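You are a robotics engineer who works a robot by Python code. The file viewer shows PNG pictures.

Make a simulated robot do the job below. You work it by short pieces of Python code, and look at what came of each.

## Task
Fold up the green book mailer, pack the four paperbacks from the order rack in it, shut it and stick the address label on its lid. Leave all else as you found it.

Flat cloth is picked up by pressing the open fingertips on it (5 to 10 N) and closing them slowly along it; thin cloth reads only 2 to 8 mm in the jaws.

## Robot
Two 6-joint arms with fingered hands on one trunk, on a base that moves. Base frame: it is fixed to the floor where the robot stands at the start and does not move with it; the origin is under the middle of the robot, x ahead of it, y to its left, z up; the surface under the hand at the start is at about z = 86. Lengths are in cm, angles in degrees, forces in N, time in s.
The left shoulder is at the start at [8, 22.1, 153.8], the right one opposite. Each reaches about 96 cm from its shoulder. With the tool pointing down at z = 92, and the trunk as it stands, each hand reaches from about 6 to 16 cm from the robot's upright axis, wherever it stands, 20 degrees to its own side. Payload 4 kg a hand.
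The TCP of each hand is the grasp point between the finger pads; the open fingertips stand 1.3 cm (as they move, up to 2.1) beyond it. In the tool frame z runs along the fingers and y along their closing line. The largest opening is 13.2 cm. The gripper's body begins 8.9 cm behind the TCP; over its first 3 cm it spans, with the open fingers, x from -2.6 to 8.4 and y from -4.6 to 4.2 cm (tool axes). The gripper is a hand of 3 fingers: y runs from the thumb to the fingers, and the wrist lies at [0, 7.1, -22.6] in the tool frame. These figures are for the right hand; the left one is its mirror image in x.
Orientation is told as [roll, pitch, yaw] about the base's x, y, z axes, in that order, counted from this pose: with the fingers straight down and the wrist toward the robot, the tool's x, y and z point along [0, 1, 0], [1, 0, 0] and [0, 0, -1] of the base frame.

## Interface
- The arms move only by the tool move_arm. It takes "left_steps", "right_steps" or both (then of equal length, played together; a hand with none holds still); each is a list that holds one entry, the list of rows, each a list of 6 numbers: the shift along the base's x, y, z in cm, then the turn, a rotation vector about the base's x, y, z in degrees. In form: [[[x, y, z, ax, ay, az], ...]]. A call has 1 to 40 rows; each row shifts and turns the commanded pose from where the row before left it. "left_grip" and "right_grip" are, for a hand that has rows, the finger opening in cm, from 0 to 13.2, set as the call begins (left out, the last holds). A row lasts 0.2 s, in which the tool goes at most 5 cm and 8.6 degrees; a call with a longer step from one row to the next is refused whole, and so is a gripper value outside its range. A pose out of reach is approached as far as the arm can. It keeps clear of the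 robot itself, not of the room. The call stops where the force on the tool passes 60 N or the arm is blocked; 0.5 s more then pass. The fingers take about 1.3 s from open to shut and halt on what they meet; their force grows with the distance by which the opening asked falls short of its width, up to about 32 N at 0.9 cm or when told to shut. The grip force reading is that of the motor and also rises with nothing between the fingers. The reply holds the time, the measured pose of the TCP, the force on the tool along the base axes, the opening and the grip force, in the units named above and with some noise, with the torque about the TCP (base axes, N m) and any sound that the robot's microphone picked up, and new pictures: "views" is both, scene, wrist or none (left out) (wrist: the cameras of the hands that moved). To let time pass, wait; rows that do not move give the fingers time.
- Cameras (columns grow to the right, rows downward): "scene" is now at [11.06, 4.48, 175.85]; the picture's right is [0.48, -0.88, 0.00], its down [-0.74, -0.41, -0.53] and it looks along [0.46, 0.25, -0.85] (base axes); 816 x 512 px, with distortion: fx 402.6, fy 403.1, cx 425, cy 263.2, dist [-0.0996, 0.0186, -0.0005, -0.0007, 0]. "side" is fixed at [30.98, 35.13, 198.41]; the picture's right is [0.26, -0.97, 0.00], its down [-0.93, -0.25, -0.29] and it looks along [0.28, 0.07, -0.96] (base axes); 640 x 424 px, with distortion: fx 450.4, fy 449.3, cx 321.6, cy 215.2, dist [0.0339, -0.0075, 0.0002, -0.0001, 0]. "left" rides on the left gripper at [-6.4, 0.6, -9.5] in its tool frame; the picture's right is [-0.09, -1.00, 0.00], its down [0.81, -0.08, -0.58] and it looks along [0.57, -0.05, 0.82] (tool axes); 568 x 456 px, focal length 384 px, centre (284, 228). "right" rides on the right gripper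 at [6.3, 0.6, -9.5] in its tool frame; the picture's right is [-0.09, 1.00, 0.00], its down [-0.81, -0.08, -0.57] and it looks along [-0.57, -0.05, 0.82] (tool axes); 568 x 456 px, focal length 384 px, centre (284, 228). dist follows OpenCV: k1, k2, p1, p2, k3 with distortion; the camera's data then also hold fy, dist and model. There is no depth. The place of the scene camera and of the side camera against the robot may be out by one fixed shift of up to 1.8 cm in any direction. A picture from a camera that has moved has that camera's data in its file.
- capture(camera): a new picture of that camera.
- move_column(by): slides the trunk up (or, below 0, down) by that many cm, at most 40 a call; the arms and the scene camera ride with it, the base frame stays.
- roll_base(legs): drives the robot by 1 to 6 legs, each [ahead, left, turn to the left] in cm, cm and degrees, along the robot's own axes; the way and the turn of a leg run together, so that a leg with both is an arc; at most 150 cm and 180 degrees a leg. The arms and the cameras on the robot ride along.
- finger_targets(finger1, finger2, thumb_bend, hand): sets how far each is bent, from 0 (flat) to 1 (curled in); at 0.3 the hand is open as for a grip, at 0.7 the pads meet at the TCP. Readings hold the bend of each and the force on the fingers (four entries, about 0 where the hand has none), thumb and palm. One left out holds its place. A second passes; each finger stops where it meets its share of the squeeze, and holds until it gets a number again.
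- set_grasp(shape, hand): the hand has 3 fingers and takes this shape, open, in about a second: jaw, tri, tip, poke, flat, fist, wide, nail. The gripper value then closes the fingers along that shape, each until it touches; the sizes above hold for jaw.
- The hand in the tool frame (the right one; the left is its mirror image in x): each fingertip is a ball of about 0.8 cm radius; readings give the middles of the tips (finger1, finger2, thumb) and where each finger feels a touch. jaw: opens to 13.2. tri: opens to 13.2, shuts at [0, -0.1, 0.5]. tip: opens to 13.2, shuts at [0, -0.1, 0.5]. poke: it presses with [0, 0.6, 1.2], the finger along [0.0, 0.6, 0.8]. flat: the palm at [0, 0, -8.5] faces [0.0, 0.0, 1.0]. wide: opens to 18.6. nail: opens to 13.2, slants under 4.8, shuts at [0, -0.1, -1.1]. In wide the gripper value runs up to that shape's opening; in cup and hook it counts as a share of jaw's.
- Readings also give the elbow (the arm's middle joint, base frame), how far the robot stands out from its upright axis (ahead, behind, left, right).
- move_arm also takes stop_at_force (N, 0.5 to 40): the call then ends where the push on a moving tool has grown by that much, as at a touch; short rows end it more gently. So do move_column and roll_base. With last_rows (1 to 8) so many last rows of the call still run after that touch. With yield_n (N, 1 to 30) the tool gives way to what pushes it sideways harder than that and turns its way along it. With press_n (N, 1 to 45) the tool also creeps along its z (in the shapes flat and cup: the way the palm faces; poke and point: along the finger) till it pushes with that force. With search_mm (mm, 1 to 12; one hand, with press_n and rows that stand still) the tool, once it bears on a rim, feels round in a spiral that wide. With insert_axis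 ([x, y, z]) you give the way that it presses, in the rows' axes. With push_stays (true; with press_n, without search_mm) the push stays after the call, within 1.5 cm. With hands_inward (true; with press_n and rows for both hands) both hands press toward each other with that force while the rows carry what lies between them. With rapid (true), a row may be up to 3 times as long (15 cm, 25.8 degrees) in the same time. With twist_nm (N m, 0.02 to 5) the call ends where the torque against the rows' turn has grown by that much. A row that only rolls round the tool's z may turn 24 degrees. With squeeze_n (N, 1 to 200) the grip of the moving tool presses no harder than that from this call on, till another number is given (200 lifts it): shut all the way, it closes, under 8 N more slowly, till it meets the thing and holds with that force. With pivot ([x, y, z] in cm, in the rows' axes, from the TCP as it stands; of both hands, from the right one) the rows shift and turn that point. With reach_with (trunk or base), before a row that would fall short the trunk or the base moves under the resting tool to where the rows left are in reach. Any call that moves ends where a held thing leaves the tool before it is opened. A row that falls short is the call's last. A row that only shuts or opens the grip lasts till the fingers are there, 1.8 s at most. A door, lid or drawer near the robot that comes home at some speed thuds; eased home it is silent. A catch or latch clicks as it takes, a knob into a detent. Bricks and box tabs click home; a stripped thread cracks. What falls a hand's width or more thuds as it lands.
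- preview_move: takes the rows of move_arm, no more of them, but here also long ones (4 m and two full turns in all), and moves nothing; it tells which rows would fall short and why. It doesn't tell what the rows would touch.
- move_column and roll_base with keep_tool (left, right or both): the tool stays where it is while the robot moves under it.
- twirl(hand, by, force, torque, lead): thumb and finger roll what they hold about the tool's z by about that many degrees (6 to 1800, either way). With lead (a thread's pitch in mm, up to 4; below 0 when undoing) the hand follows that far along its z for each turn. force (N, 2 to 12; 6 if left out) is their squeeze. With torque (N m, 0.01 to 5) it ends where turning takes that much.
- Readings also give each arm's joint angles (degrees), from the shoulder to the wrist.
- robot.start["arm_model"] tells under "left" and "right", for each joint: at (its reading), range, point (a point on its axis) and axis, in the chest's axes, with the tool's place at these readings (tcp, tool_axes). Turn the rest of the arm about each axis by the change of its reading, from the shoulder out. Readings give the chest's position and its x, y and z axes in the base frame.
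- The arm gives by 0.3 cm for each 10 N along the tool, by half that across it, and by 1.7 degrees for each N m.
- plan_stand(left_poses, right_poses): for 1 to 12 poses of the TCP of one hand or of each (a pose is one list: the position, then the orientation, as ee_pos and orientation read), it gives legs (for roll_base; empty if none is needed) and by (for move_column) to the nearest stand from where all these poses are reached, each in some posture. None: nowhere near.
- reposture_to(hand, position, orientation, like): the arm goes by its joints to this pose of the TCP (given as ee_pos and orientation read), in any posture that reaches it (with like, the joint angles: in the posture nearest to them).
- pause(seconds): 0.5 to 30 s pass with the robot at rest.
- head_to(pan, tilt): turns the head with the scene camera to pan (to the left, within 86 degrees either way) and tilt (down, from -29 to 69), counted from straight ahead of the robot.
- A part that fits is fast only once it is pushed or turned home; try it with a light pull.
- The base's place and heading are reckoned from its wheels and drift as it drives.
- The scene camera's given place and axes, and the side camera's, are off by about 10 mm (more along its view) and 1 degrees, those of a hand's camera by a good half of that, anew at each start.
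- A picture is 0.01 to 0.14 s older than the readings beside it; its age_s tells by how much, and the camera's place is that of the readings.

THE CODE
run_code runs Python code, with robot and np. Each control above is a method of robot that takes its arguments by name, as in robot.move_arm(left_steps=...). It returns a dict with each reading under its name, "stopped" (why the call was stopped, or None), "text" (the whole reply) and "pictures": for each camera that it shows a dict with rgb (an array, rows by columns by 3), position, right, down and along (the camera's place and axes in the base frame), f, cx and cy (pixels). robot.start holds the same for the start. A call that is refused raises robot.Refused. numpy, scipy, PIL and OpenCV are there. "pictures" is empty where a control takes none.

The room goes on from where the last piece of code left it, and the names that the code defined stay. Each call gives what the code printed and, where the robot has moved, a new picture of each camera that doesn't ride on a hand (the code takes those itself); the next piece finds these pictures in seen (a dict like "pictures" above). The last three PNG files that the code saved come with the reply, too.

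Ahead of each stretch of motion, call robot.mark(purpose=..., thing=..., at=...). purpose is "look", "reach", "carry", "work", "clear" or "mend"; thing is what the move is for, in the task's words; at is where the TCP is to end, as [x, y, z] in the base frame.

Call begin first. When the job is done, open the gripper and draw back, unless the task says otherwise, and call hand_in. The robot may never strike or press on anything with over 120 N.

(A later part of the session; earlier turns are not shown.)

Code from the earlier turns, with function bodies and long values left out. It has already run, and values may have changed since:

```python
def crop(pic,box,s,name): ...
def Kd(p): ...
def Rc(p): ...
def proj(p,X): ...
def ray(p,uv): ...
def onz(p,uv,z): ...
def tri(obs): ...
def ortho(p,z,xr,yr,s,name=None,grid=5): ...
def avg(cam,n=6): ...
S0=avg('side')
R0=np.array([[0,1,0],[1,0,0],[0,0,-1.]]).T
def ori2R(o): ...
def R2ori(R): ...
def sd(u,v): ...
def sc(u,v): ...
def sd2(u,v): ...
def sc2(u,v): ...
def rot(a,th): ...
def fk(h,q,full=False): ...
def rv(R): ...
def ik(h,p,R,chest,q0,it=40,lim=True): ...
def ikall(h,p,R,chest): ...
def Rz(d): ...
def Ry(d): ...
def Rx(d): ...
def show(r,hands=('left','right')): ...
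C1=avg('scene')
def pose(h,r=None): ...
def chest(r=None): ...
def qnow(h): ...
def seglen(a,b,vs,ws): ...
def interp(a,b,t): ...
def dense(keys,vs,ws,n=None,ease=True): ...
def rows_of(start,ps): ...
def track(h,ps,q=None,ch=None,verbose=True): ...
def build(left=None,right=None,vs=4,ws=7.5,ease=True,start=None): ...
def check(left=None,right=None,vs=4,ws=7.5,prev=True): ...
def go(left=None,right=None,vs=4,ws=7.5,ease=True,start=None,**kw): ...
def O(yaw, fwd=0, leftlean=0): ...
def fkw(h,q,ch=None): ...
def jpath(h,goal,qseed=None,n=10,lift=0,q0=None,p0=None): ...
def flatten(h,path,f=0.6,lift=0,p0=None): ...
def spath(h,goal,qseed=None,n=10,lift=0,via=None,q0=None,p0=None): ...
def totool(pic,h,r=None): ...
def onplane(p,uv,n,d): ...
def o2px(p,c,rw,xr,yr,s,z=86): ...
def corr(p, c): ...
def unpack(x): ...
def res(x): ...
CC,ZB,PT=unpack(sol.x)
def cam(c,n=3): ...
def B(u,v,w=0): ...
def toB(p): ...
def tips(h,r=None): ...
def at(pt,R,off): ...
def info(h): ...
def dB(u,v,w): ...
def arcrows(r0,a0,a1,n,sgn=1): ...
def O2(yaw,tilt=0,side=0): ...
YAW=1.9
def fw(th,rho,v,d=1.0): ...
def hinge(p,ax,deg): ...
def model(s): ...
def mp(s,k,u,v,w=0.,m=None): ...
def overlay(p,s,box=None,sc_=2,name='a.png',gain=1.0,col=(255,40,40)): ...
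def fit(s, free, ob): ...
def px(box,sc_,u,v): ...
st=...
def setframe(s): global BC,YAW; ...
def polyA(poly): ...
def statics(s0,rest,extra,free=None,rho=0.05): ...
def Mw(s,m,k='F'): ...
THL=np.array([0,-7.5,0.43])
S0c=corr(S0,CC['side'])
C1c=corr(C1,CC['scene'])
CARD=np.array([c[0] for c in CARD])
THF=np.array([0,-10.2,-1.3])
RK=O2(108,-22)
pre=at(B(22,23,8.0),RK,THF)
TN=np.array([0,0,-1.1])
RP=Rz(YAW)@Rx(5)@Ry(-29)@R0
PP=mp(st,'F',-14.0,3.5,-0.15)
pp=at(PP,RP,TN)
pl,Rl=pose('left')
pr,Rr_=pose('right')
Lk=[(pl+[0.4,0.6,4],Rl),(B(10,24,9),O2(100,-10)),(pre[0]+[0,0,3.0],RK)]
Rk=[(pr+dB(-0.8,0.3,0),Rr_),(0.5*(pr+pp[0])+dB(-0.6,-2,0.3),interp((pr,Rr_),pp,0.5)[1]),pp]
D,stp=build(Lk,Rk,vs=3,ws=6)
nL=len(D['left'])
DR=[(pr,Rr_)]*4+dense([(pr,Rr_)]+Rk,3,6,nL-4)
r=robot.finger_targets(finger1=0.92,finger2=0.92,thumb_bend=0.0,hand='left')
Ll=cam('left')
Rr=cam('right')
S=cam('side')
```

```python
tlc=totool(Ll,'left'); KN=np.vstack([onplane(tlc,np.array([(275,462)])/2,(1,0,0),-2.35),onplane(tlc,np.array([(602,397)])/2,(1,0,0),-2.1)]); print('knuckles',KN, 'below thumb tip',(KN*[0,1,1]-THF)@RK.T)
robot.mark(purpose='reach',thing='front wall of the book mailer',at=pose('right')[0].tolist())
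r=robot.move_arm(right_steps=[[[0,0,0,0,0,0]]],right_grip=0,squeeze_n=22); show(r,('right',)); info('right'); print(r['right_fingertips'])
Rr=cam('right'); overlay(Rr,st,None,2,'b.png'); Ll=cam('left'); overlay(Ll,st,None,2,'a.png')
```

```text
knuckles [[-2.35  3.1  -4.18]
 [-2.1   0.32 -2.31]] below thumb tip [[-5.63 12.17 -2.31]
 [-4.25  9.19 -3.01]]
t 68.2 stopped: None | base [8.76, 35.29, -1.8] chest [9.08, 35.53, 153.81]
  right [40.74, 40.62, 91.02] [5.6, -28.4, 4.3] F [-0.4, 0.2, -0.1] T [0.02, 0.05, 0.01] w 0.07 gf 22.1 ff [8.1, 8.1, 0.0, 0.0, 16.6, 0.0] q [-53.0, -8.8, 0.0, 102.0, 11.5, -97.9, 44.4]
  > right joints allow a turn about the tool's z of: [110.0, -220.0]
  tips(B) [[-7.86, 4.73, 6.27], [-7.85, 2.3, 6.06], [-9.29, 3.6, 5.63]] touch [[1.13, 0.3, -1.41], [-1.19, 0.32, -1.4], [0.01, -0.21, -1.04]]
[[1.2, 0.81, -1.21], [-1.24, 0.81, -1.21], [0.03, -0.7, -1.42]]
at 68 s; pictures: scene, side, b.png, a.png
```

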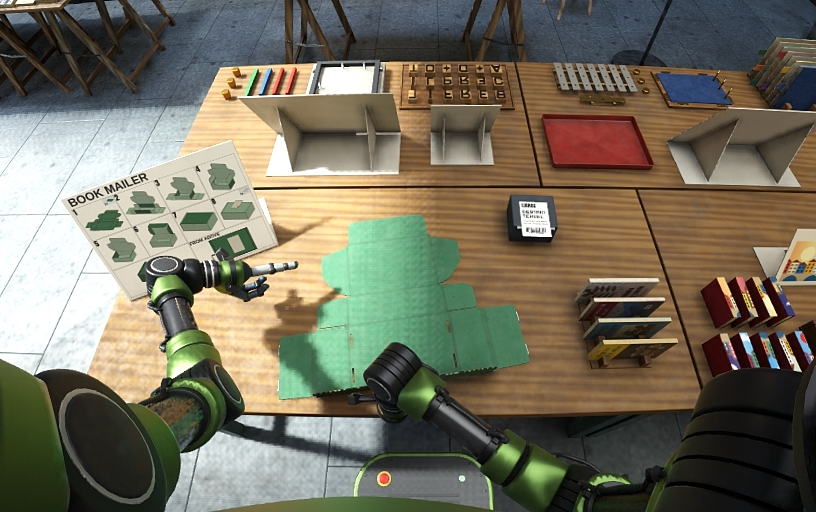

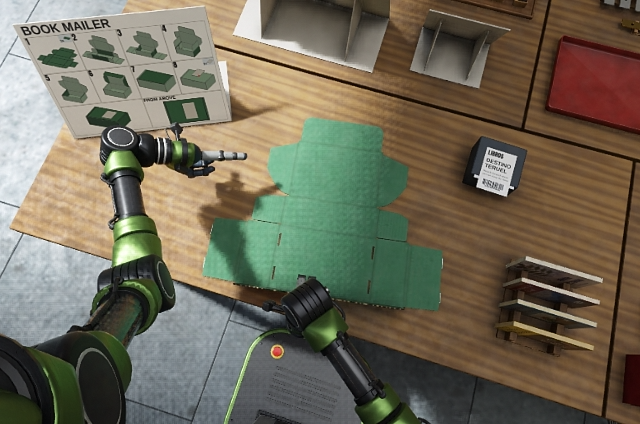

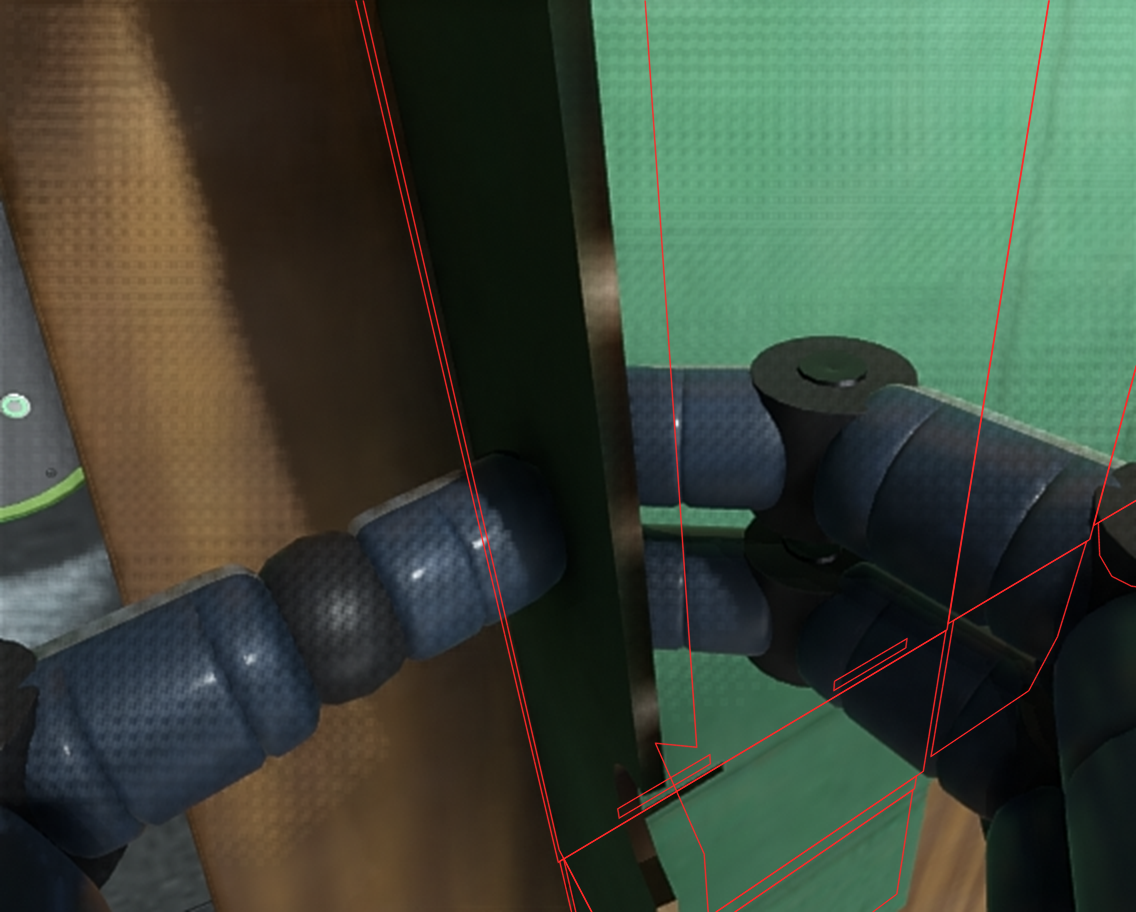

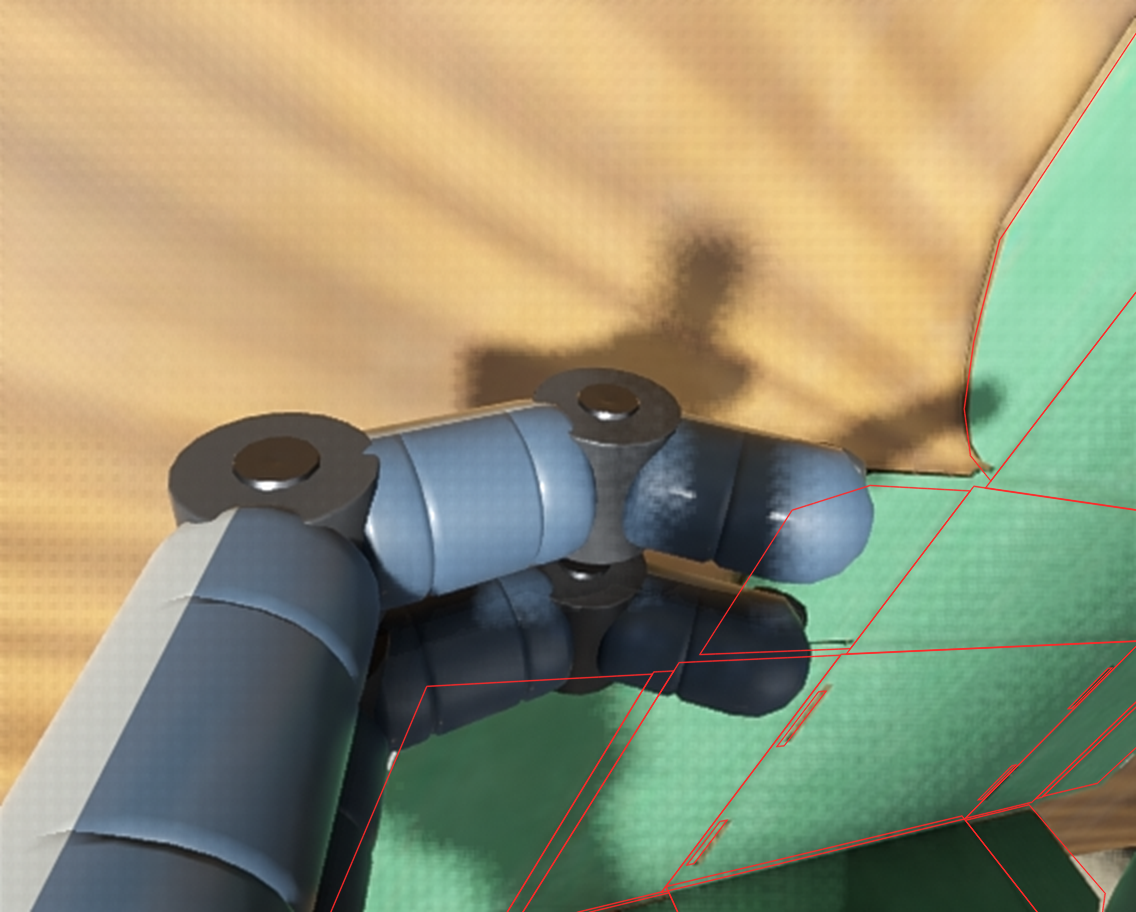

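```python
RP2=Rz(YAW)@Rx(17)@Ry(-36)@R0
pr,Rq=pose('right'); PPa=pr+Rq@TN
Rk=[at(PPa+[0,0,2.5],interp((pr,Rq),(pr,RP2),0.2)[1],TN),at(PPa+[0,0,7],RP2,TN)]
Lk=[at(B(23,23.5,5.2),RK,THF)]
robot.mark(purpose='work',thing='lift the book mailer to get under its lid',at=Rk[-1][0].tolist())
r=go(Lk,Rk,vs=1.0,ws=2.5); info('right'); info('left')
Ll=cam('left');Rr=cam('right');C=cam('scene');S=cam('side')
s2=dict(st,x=50.5,y=39.2,z=92,pitch=4,roll=11,F=74)
overlay(Ll,s2,None,2,'a.png');overlay(C,s2,(240,180,560,420),4,'b.png'); overlay(S,s2,(130,80,460,360),3.5,'c.png')
```

```text
t 71.4 stopped: None | base [8.76, 35.29, -1.8] chest [9.08, 35.5, 153.81]
  left [65.37, 72.28, 86.42] [0.1, 22.1, 114.8] F [-0.4, -0.1, 0.4] T [0.0, 0.0, 0.03] w 7.09 gf 0.1 ff [0.0, 0.0, 0.0, 0.0, 0.1, 0.0] q [37.0, 27.7, 0.0, 38.0, 60.7, -86.9, 64.1]
  right [40.82, 40.71, 98.06] [21.0, -34.3, -5.4] F [0.1, -0.1, -1.4] T [-0.08, 0.06, -0.01] w 0.06 gf 22.3 ff [9.0, 8.6, 0.0, 0.0, 17.8, 0.0] q [-50.5, -16.7, 0.0, 117.6, 15.3, -92.2, 42.6]
  > left joints allow a turn about the tool's z of: [20.0, -90.0]
  > right joints allow a turn about the tool's z of: [100.0, -230.0]
  tips(B) [[-7.96, 4.45, 13.5], [-7.96, 2.12, 12.78], [-9.31, 3.55, 12.47]] touch [[1.2, 0.28, -1.33], [-1.17, 0.28, -1.33], [-0.1, -0.14, -1.01]]
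  tips(B) [[21.56, 31.78, 3.52], [19.39, 31.02, 3.54], [22.95, 23.5, 5.39]] touch None
at 71 s; pictures: scene, side, a.png, b.png, c.png
```

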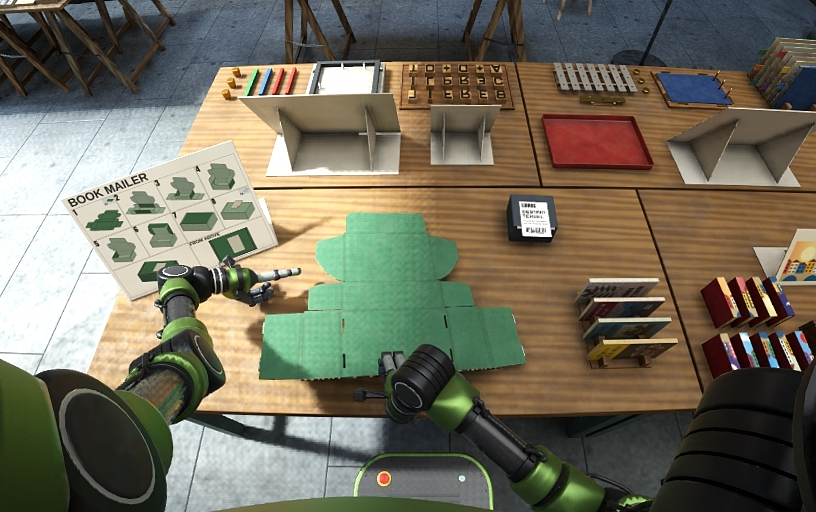

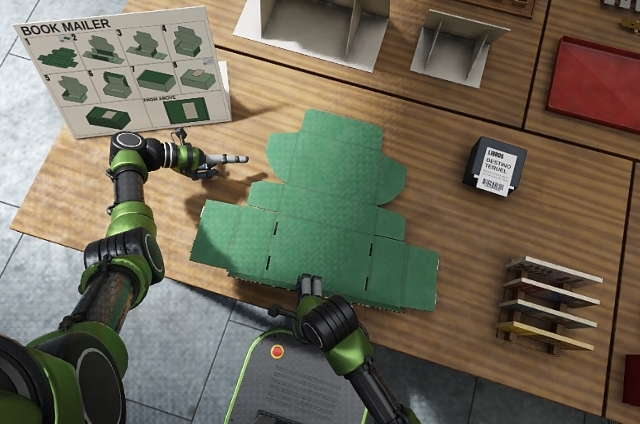

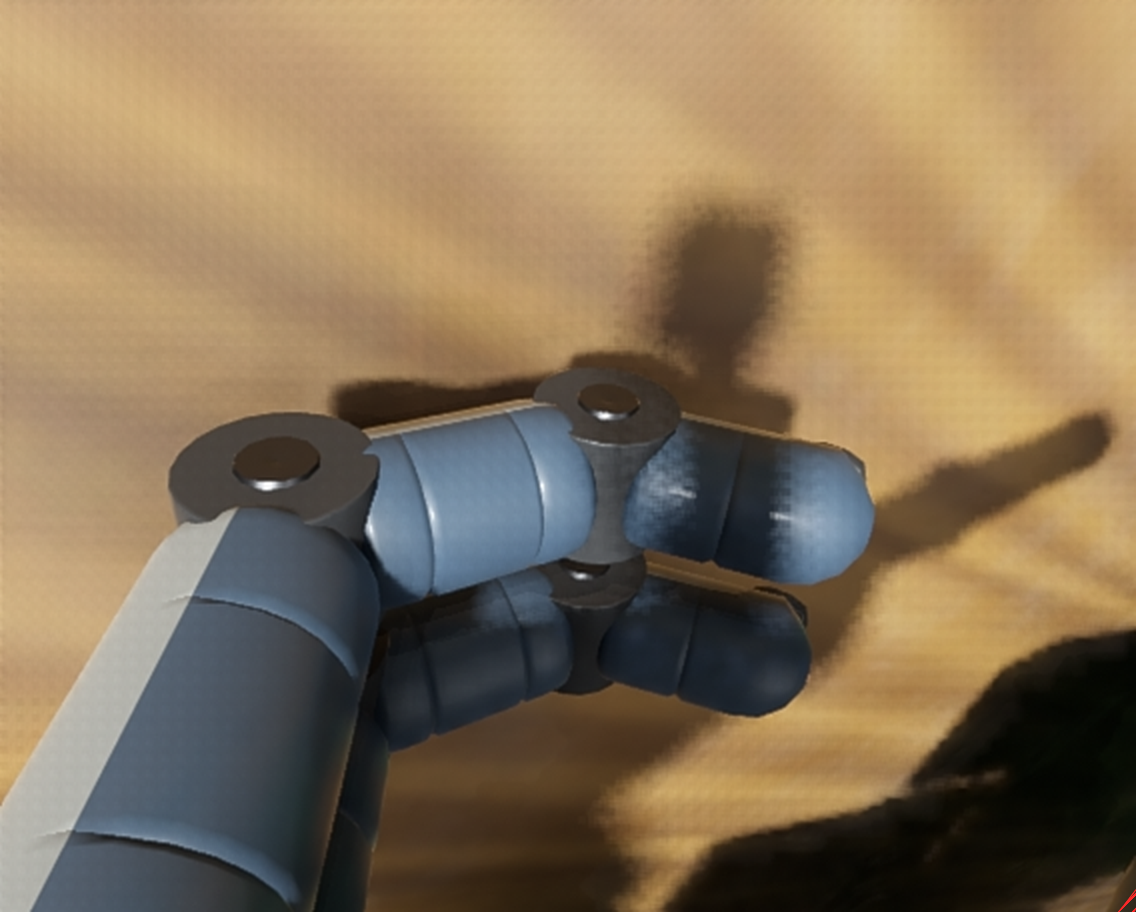

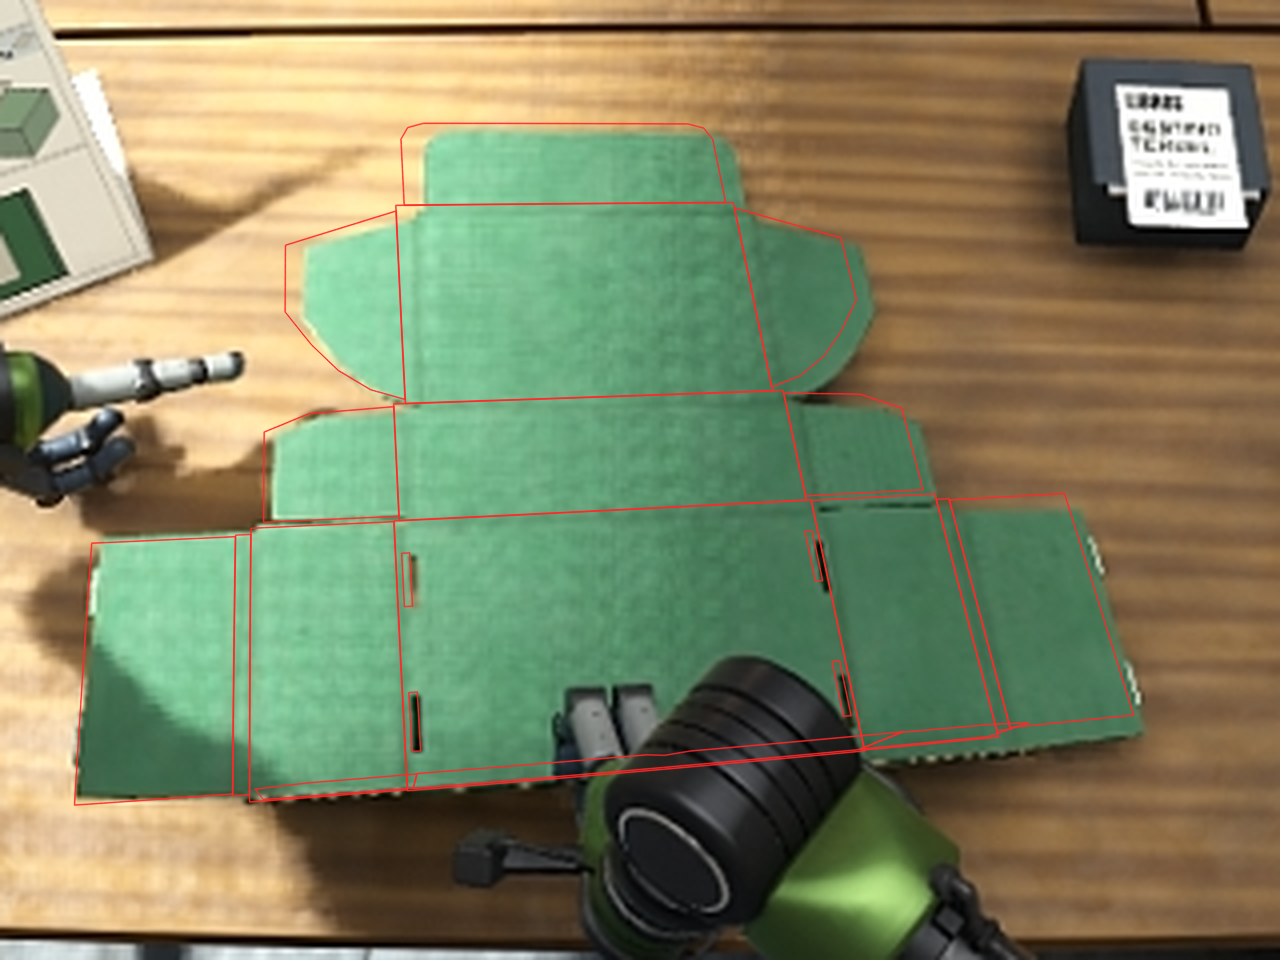

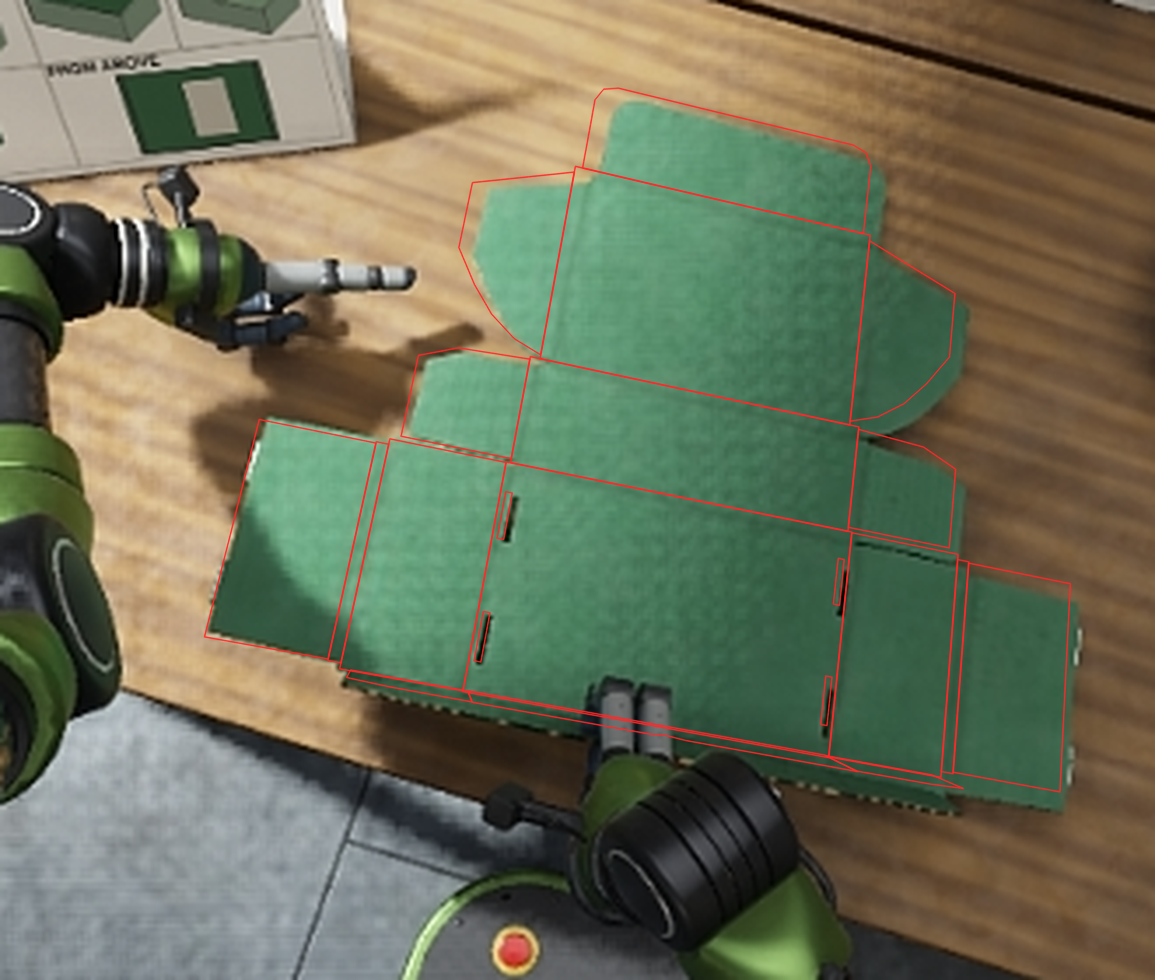

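```python
bc=(240,180,560,420); bs=(130,80,460,360)
KP={'wL':('wL',(28.9,18.7)),'wR':('wR',(28.9,-18.7)),'iLf':('iL',(7.6,29.3)),'iLn':('iL',(-7.6,29.3)),'iRf':('iR',(7.6,-29.3)),'iRn':('iR',(-7.6,-29.3)),'sBL':('base',(4.3,11.97)),'sFL':('base',(-4.3,11.97)),'sBR':('base',(4.3,-11.97)),'sFR':('base',(-4.3,-11.97))}
def mk(p,box,s_,d): return [(p,*(KP[k] if isinstance(k,str) else k),px(box,s_,*v)) for k,v in d.items()]
ob=mk(C,bc,4,dict(wL=(305,246),wR=(858,246),iLf=(98,541),iLn=(78,797),iRf=(1083,510),iRn=(1143,735),sBL=(414,577),sFL=(416,722),sBR=(823,565),sFR=(845,692)))+mk(S,bs,3.5,dict(wL=(489,186),wR=(969,312),iLf=(263,417),iLn=(210,633),iRf=(1077,602),iRn=(1063,810),sBL=(509,519),sFL=(484,637),sBR=(843,592),sFR=(828,711)))
s2=fit(dict(s2,F=68),['x','y','z','yaw','pitch','roll','B','oL','oR'],ob)
for uv in ((23.5,18.7),(26,18.7),(28.9,18.7),(24,13),(26,13)): print(uv,mp(s2,'wL',*uv,-0.3))
print(mp(s2,'tuck',39,-10,-0.3),mp(s2,'wR',28.9,-18.7,-0.3),mp(s2,'iR',7.6,-29.3,-0.3),tips('left')[2])
overlay(C,s2,bc,4,'b.png'); overlay(S,s2,bs,3.5,'c.png')
```

```text
{'x': 50.05, 'y': 38.83, 'z': 92.44, 'yaw': 5.16, 'pitch': 4.94, 'roll': 10.28, 'B': -0.49, 'oL': -1.7, 'oR': -0.83} res [0.4 0.  0.4 0.5 1.  0.3 0.6 0.5 1.  0.3 0.2 0.4 0.1 0.4 0.1 0.4 0.2 0.3 0.7 1.4 0.5 0.2 0.2 1.1 1.3 0.1 1.1 0.5 0.1 0.  0.3 0.3 0.2 0.6 0.2 0.1 0.4 0.1 0.1
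 0.1]
(23.5, 18.7) [71.95 59.36 93.32]
(26, 18.7) [74.43 59.59 93.08]
(28.9, 18.7) [77.31 59.85 92.81]
(24, 13) [72.87 53.81 92.26]
(26, 13) [74.85 53.99 92.07]
[89.42 32.61 86.75] [80.04 23.15 86.16] [59.68 10.85 86.04] [69.11 64.   91.69]
at 71 s; pictures: b.png, c.png
```

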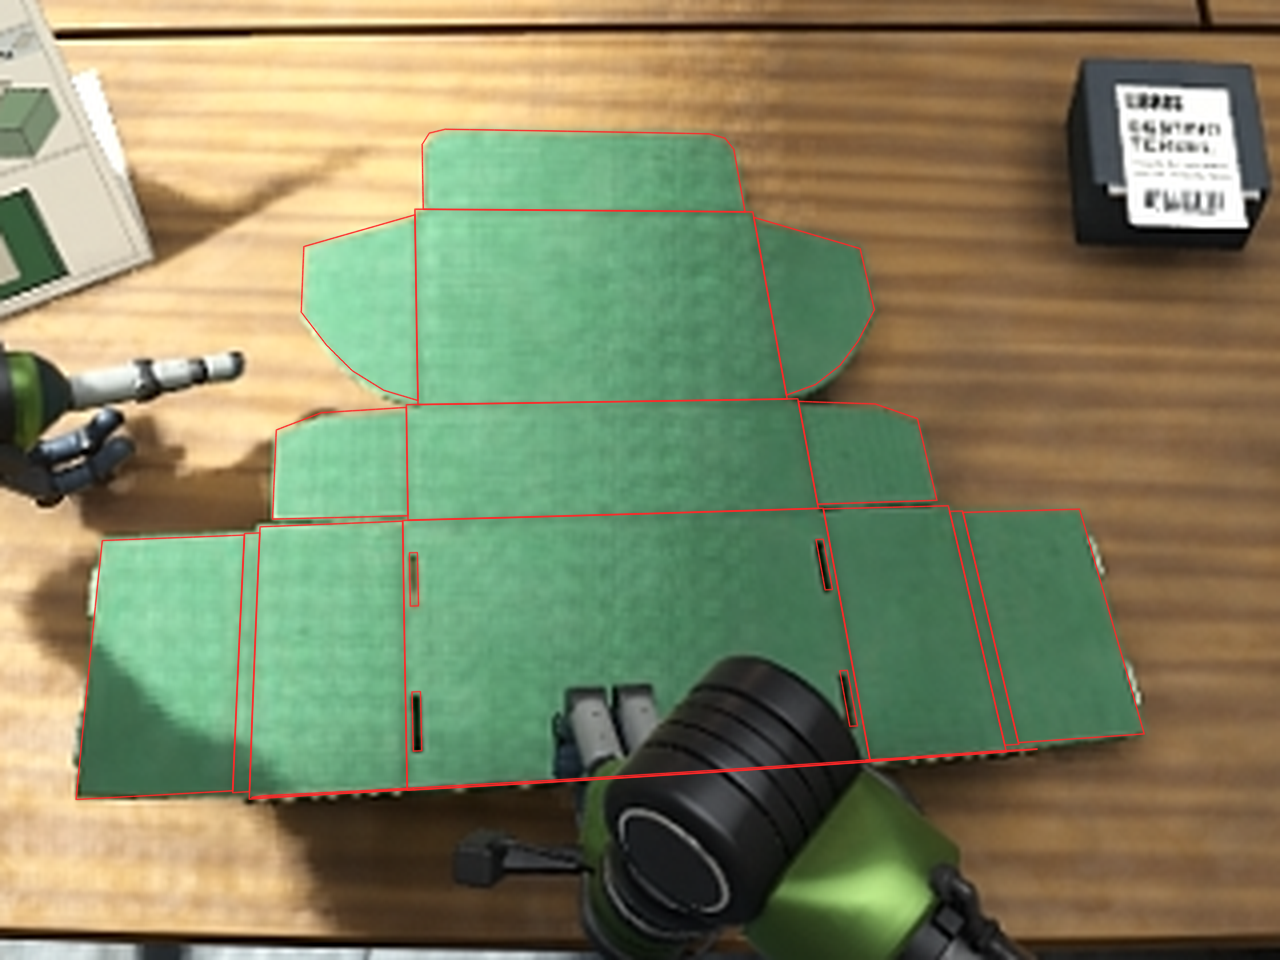

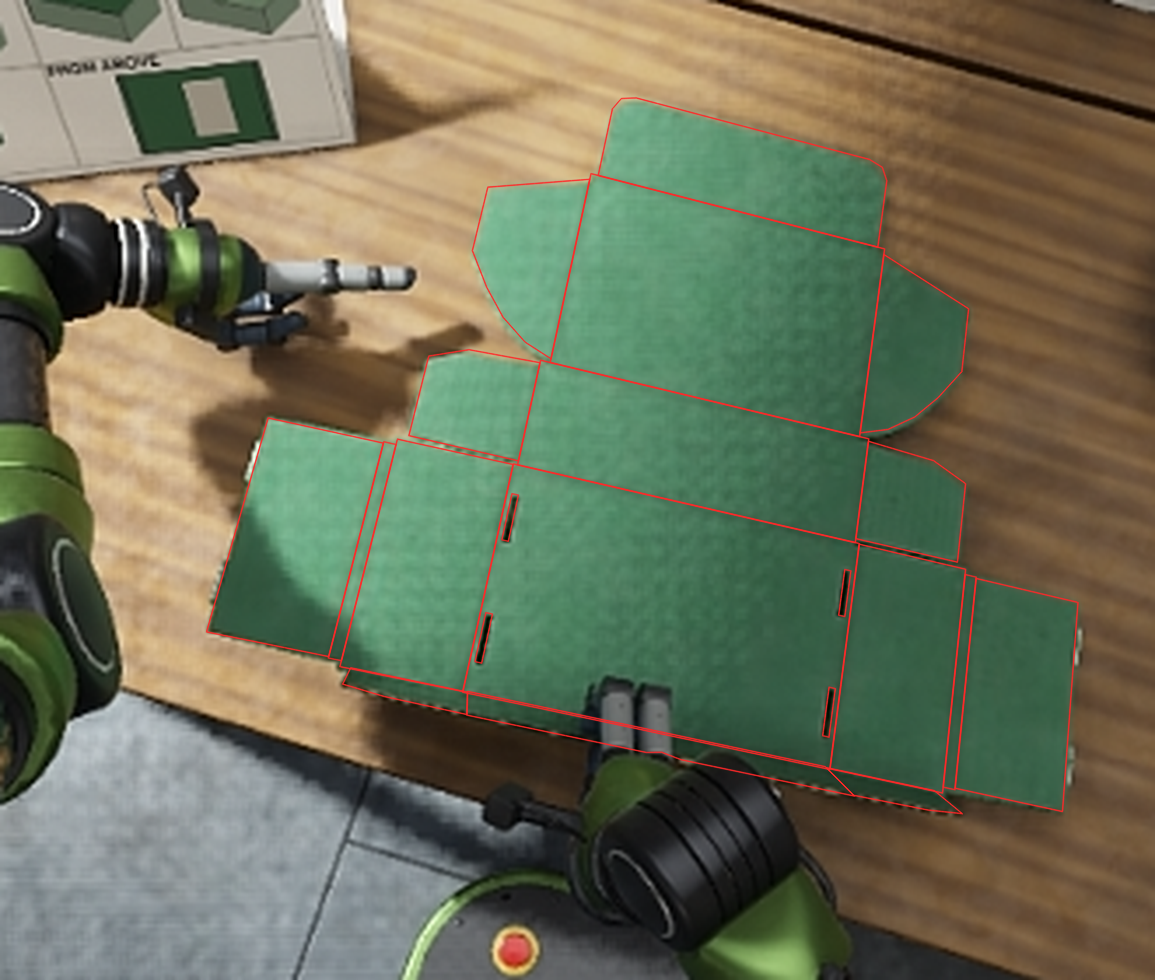

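```python
Lk=[at([70.0,62.0,91.15],RK,THF),at([72.0,57.0,91.2],RK,THF),at([73.0,53.3,91.5],RK,THF)]
check(left=Lk,prev=False)
robot.mark(purpose='reach',thing='left wing of the lid',at=Lk[-1][0].tolist())
r=go(left=Lk,vs=1.5); info('left')
RP3=Rz(YAW)@Rx(6)@Ry(-29)@R0
Rk=[at(PPa+[0.3,0,0.25],RP3,TN)]
robot.mark(purpose='work',thing='set the book mailer down with its lid on the thumb',at=Rk[-1][0].tolist())
r=go(right=Rk,vs=1.0,ws=2.5); show(r,('left',)); info('left')
C=cam('scene');S=cam('side')
s3=dict(st,x=49.7,y=38,z=87.5,pitch=-8,roll=0,F=80,B=6)
overlay(C,s3,bc,4,'b.png'); overlay(S,s3,bs,3.5,'c.png')
```

```text
left n 4 maxerr 0.00 bad [] min [ 24.  24.  37.  61. -85.  64.] max [ 35.  28.  44.  65. -77.  72.] end [ 24.  24.  44.  65. -77.  72.] step 4.0
t 73.8 stopped: None | base [8.76, 35.29, -1.8] chest [9.09, 35.47, 153.81]
  left [69.38, 61.24, 86.51] [0.2, 22.1, 114.8] F [0.0, 0.3, -0.2] T [0.01, -0.06, -0.04] w 7.05 gf 0.1 ff [0.0, 0.0, 0.1, 0.1, 0.3, 0.0] q [23.8, 23.0, 0.0, 45.9, 64.6, -77.5, 72.6]
  > left joints allow a turn about the tool's z of: [40.0, -80.0]
  tips(B) [[24.24, 20.35, 3.61], [22.07, 19.58, 3.63], [25.68, 12.1, 5.31]] touch None
t 76.1 stopped: None | base [8.76, 35.29, -1.8] chest [9.1, 35.49, 153.81]
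  right [41.04, 40.72, 91.3] [6.9, -28.5, 3.3] F [0.4, 0.5, 0.5] T [0.02, 0.03, -0.04] w 0.0 gf 22.0 ff [9.8, 7.5, 0.0, 0.0, 17.4, 0.0] q [-52.2, -9.1, 0.0, 102.6, 12.1, -97.3, 43.9]
  > right joints allow a turn about the tool's z of: [110.0, -220.0]
t 76.1 stopped: None | base [8.76, 35.29, -1.8] chest [9.1, 35.49, 153.81]
  left [69.4, 61.26, 86.5] [0.1, 22.0, 114.9] F [0.7, 0.1, -1.8] T [0.01, 0.02, 0.0] w 6.25 gf 0.8 ff [0.1, 0.0, 0.1, 0.1, 0.4, 0.0] q [23.8, 23.0, 0.0, 45.9, 64.6, -77.5, 72.5]
  > right joints allow a turn about the tool's z of: [110.0, -220.0]
  tips(B) [[24.26, 20.36, 3.6], [22.09, 19.59, 3.62], [25.47, 12.86, 4.13]] touch [None, None, [0.12, -7.68, -4.17]]
at 76 s; pictures: scene, side, b.png, c.png
```

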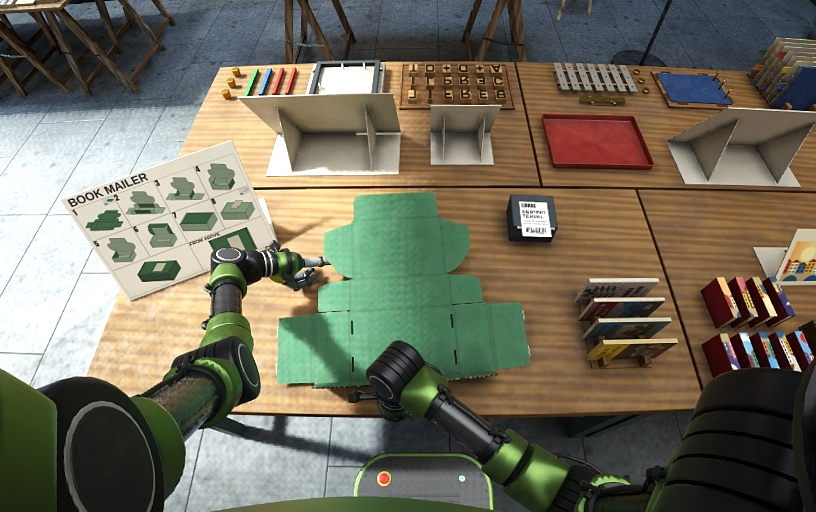

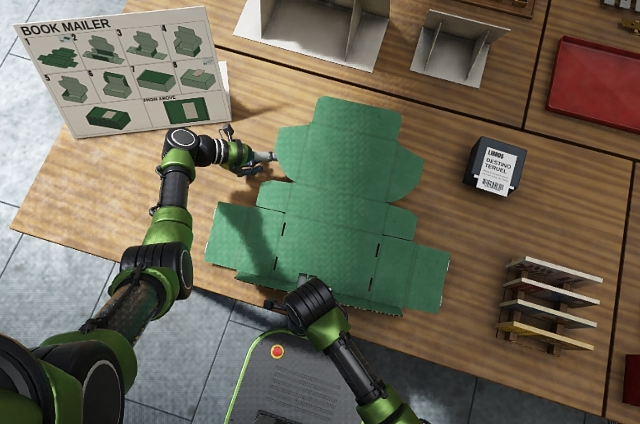

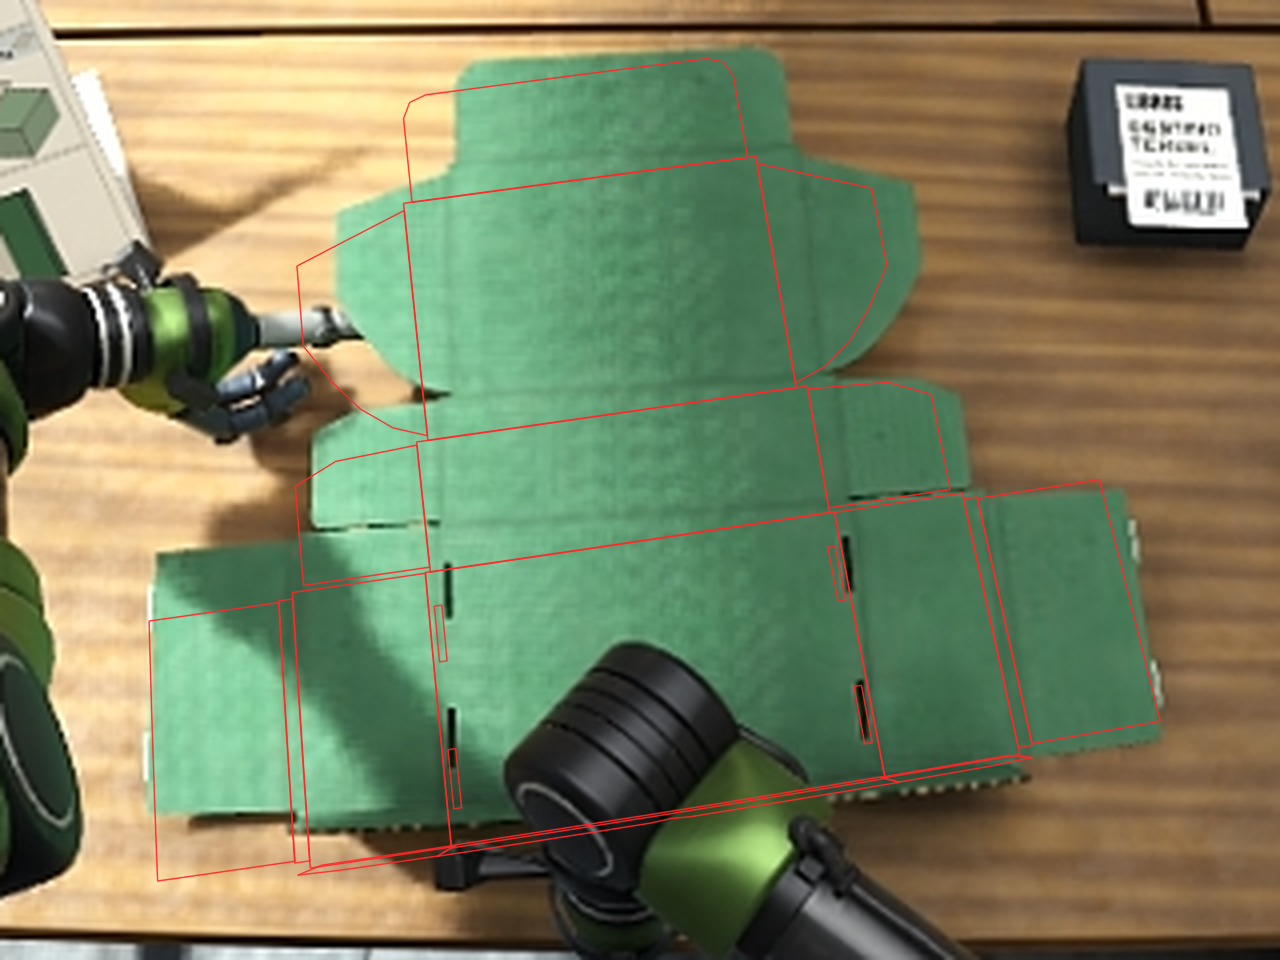

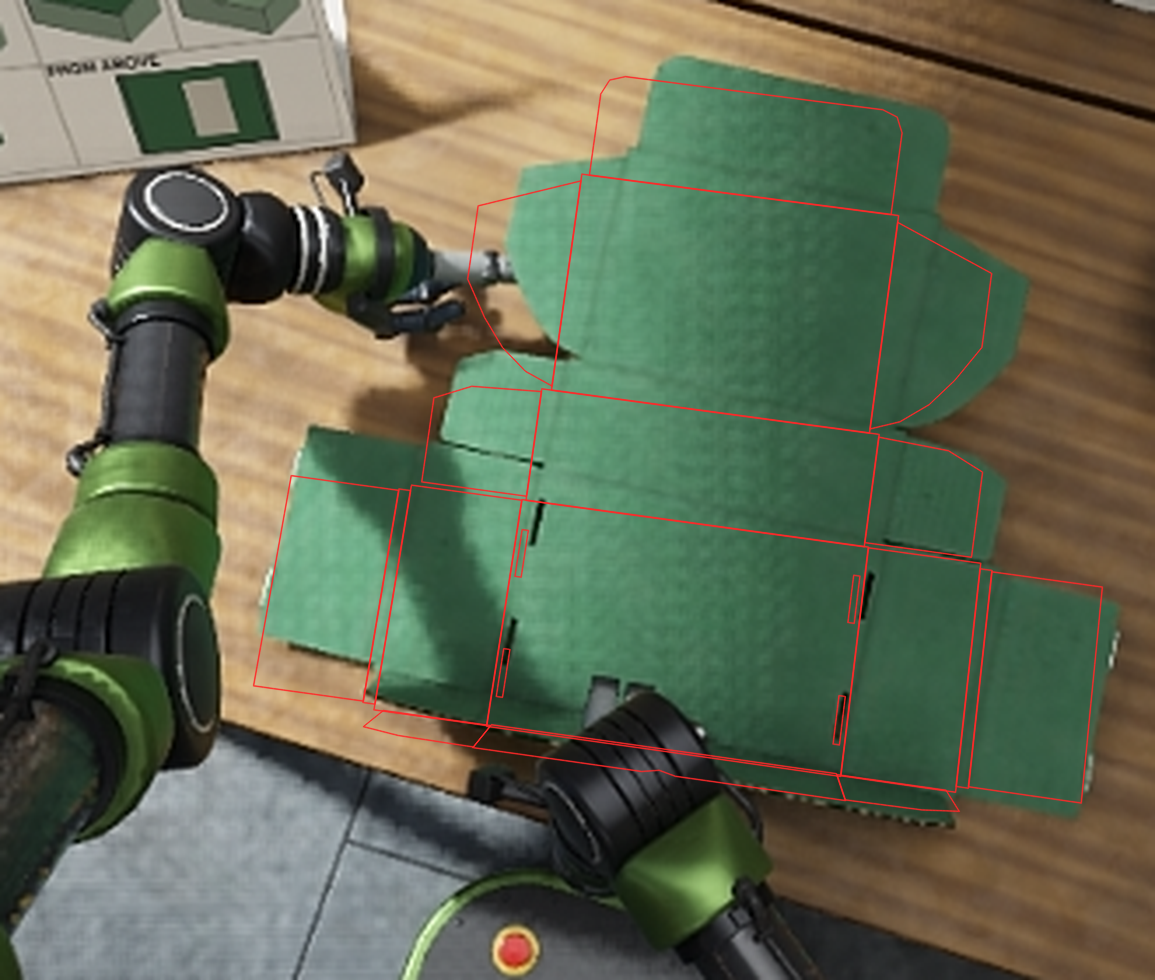

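```python
print(r['left_bend'],r['left_fingertips'],r['left_finger_force'])
ob=mk(C,bc,4,dict(wL=(337,213),wR=(912,186),iLf=(157,553),iLn=(149,812),iRf=(1124,490),iRn=(1162,738),sBL=(448,590),sFL=(452,738),sBR=(848,564),sFR=(863,710)))+mk(S,bs,3.5,dict(wL=(523,168),wR=(1030,281),iLf=(311,426),iLn=(258,634),iRf=(1118,603),iRn=(1078,817),sBL=(538,522),sFL=(510,642),sBR=(867,596),sFR=(840,718)))
s3=fit(dict(s3,F=76),['x','y','z','yaw','pitch','roll','B','oL','oR','wL'],ob)
for k,uv in (('base',(-8.15,12.5)),('base',(-8.15,-12.5)),('base',(8.15,-12.5)),('iR',(-7.6,-29.3)),('wL',(23.5,18.7)),('wL',(26,18.7)),('wL',(24,13))): print(k,uv,mp(s3,k,*uv,-0.3))
print(tips('left'))
Ll=cam('left'); overlay(Ll,s3,None,2,'a.png'); overlay(C,s3,bc,4,'b.png')
```

```text
[0.92, 0.92, 0.0] [[-1.15, -2.0, -2.86], [1.15, -2.06, -2.85], [0.02, -9.16, -0.54]] 0.8
{'x': 50.92, 'y': 37.65, 'z': 88.24, 'yaw': 2.08, 'pitch': -10.66, 'roll': 1.35, 'B': 1.18, 'oL': 1.68, 'oR': 1.54, 'wL': 8.23} res [0.2 0.2 0.4 0.1 0.3 0.1 0.1 0.4 0.3 0.2 0.1 0.2 0.3 0.3 0.1 0.1 0.3 0.  0.2 0.6 0.2 0.4 0.2 0.2 0.2 0.3 0.1 0.1 0.1 0.2 0.3 0.4 0.3 0.2 0.2 0.3 0.3 0.  0.3
 0.7]
base (-8.15, 12.5) [42.46 49.85 86.73]
base (-8.15, -12.5) [43.48 24.88 86.15]
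base (8.15, -12.5) [59.49 25.46 89.16]
iR (-7.6, -29.3) [44.62  8.11 86.3 ]
wL (23.5, 18.7) [73.03 57.08 94.04]
wL (26, 18.7) [75.47 57.17 94.55]
wL (24, 13) [73.91 51.49 93.21]
[[70.78 61.04 89.9 ]
 [68.72 60.01 89.92]
 [72.87 53.73 90.43]]
at 76 s; pictures: a.png, b.png
```

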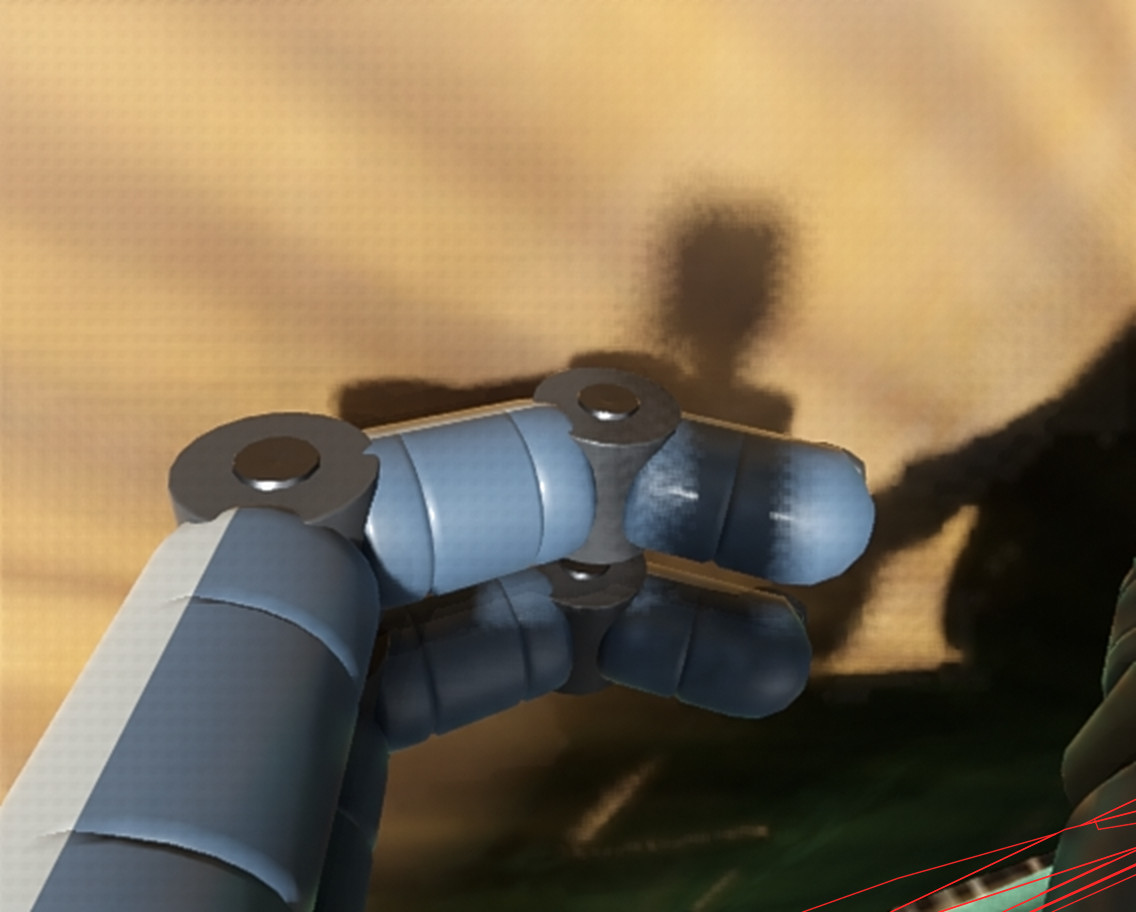

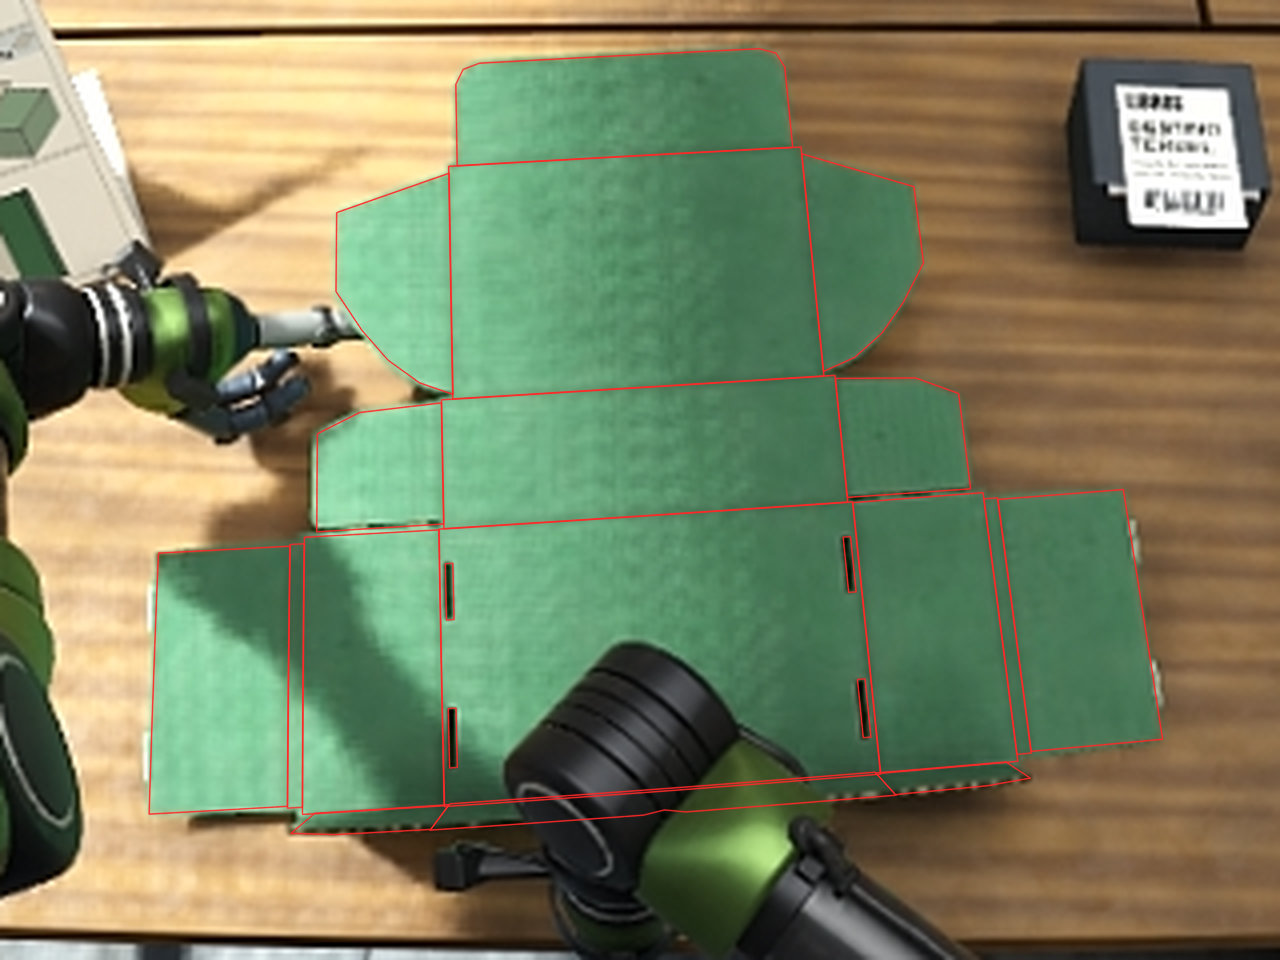

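```python
pl,Rl=pose('left'); CT=np.array([0.1,-7.68,-4.17]); cw=pl+Rl@CT; print(cw)
RK2=O2(102,-37)
k1=at(cw+[0.6,0,2.6],RK2,CT); k2=at(cw+[1.6,-2.6,2.7],RK2,CT)
for k in (k1,k2): print('tip',k[0]+k[1]@THF,'knuckles',(KN*[0,1,1])@k[1].T+k[0],'body',k[0]+k[1]@[0,4.6,-9])
check(left=[k1,k2],prev=False)
robot.mark(purpose='reach',thing='left wing of the lid',at=k2[0].tolist())
r=go(left=[k1,k2],vs=1.0,ws=3); info('left'); print(r['left_bend'],r['left_fingertips'],tips('left'))
C=cam('scene');S=cam('side')
overlay(C,s3,bc,4,'b.png'); overlay(S,s3,bs,3.5,'c.png')
```

```text
[71.66 56.18 93.24]
tip [73.56 52.67 95.07] knuckles [[69.57 64.37 89.37]
 [70.65 61.2  89.54]] body [68.25 68.25 92.31]
tip [74.56 50.07 95.17] knuckles [[70.57 61.77 89.47]
 [71.65 58.6  89.64]] body [69.25 65.65 92.41]
left n 4 maxerr 2.19 bad [2, 3] min [ 23.  26.  12.  68. -83.  51.] max [ 25.  39.  39.  79. -79.  68.] end [ 23.  39.  12.  79. -83.  51.] step 20.0
t 78.1 stopped: None | base [8.76, 35.29, -1.8] chest [9.11, 35.48, 153.77]
  left [70.65, 60.08, 87.47] [0.1, 33.5, 110.2] F [-1.4, -0.3, -1.6] T [0.06, -0.02, 0.03] w 7.48 gf 0.1 ff [0.0, 0.0, 0.1, 0.0, 0.7, 0.0] q [25.7, 37.8, 0.0, 14.5, 75.0, -82.4, 52.7]
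  > left hand out of reach, approached as far as the arm can: row 6 (row 6: the arm is stretched; short by 0.4 cm and 2.0 degrees)
  > left joints allow a turn about the tool's z of: [0.0, -80.0]
  tips(B) [[25.16, 19.6, 4.66], [22.94, 19.02, 4.69], [25.88, 11.74, 8.64]] touch [None, None, [0.29, -8.5, -5.59]]
[0.92, 0.92, 0.05] [[-1.15, -2.0, -2.86], [1.15, -2.06, -2.85], [-0.03, -10.72, -1.86]] [[71.77 60.39 90.96]
 [69.63 59.55 90.99]
 [73.41 52.67 94.94]]
at 78 s; pictures: scene, side, b.png, c.png
```

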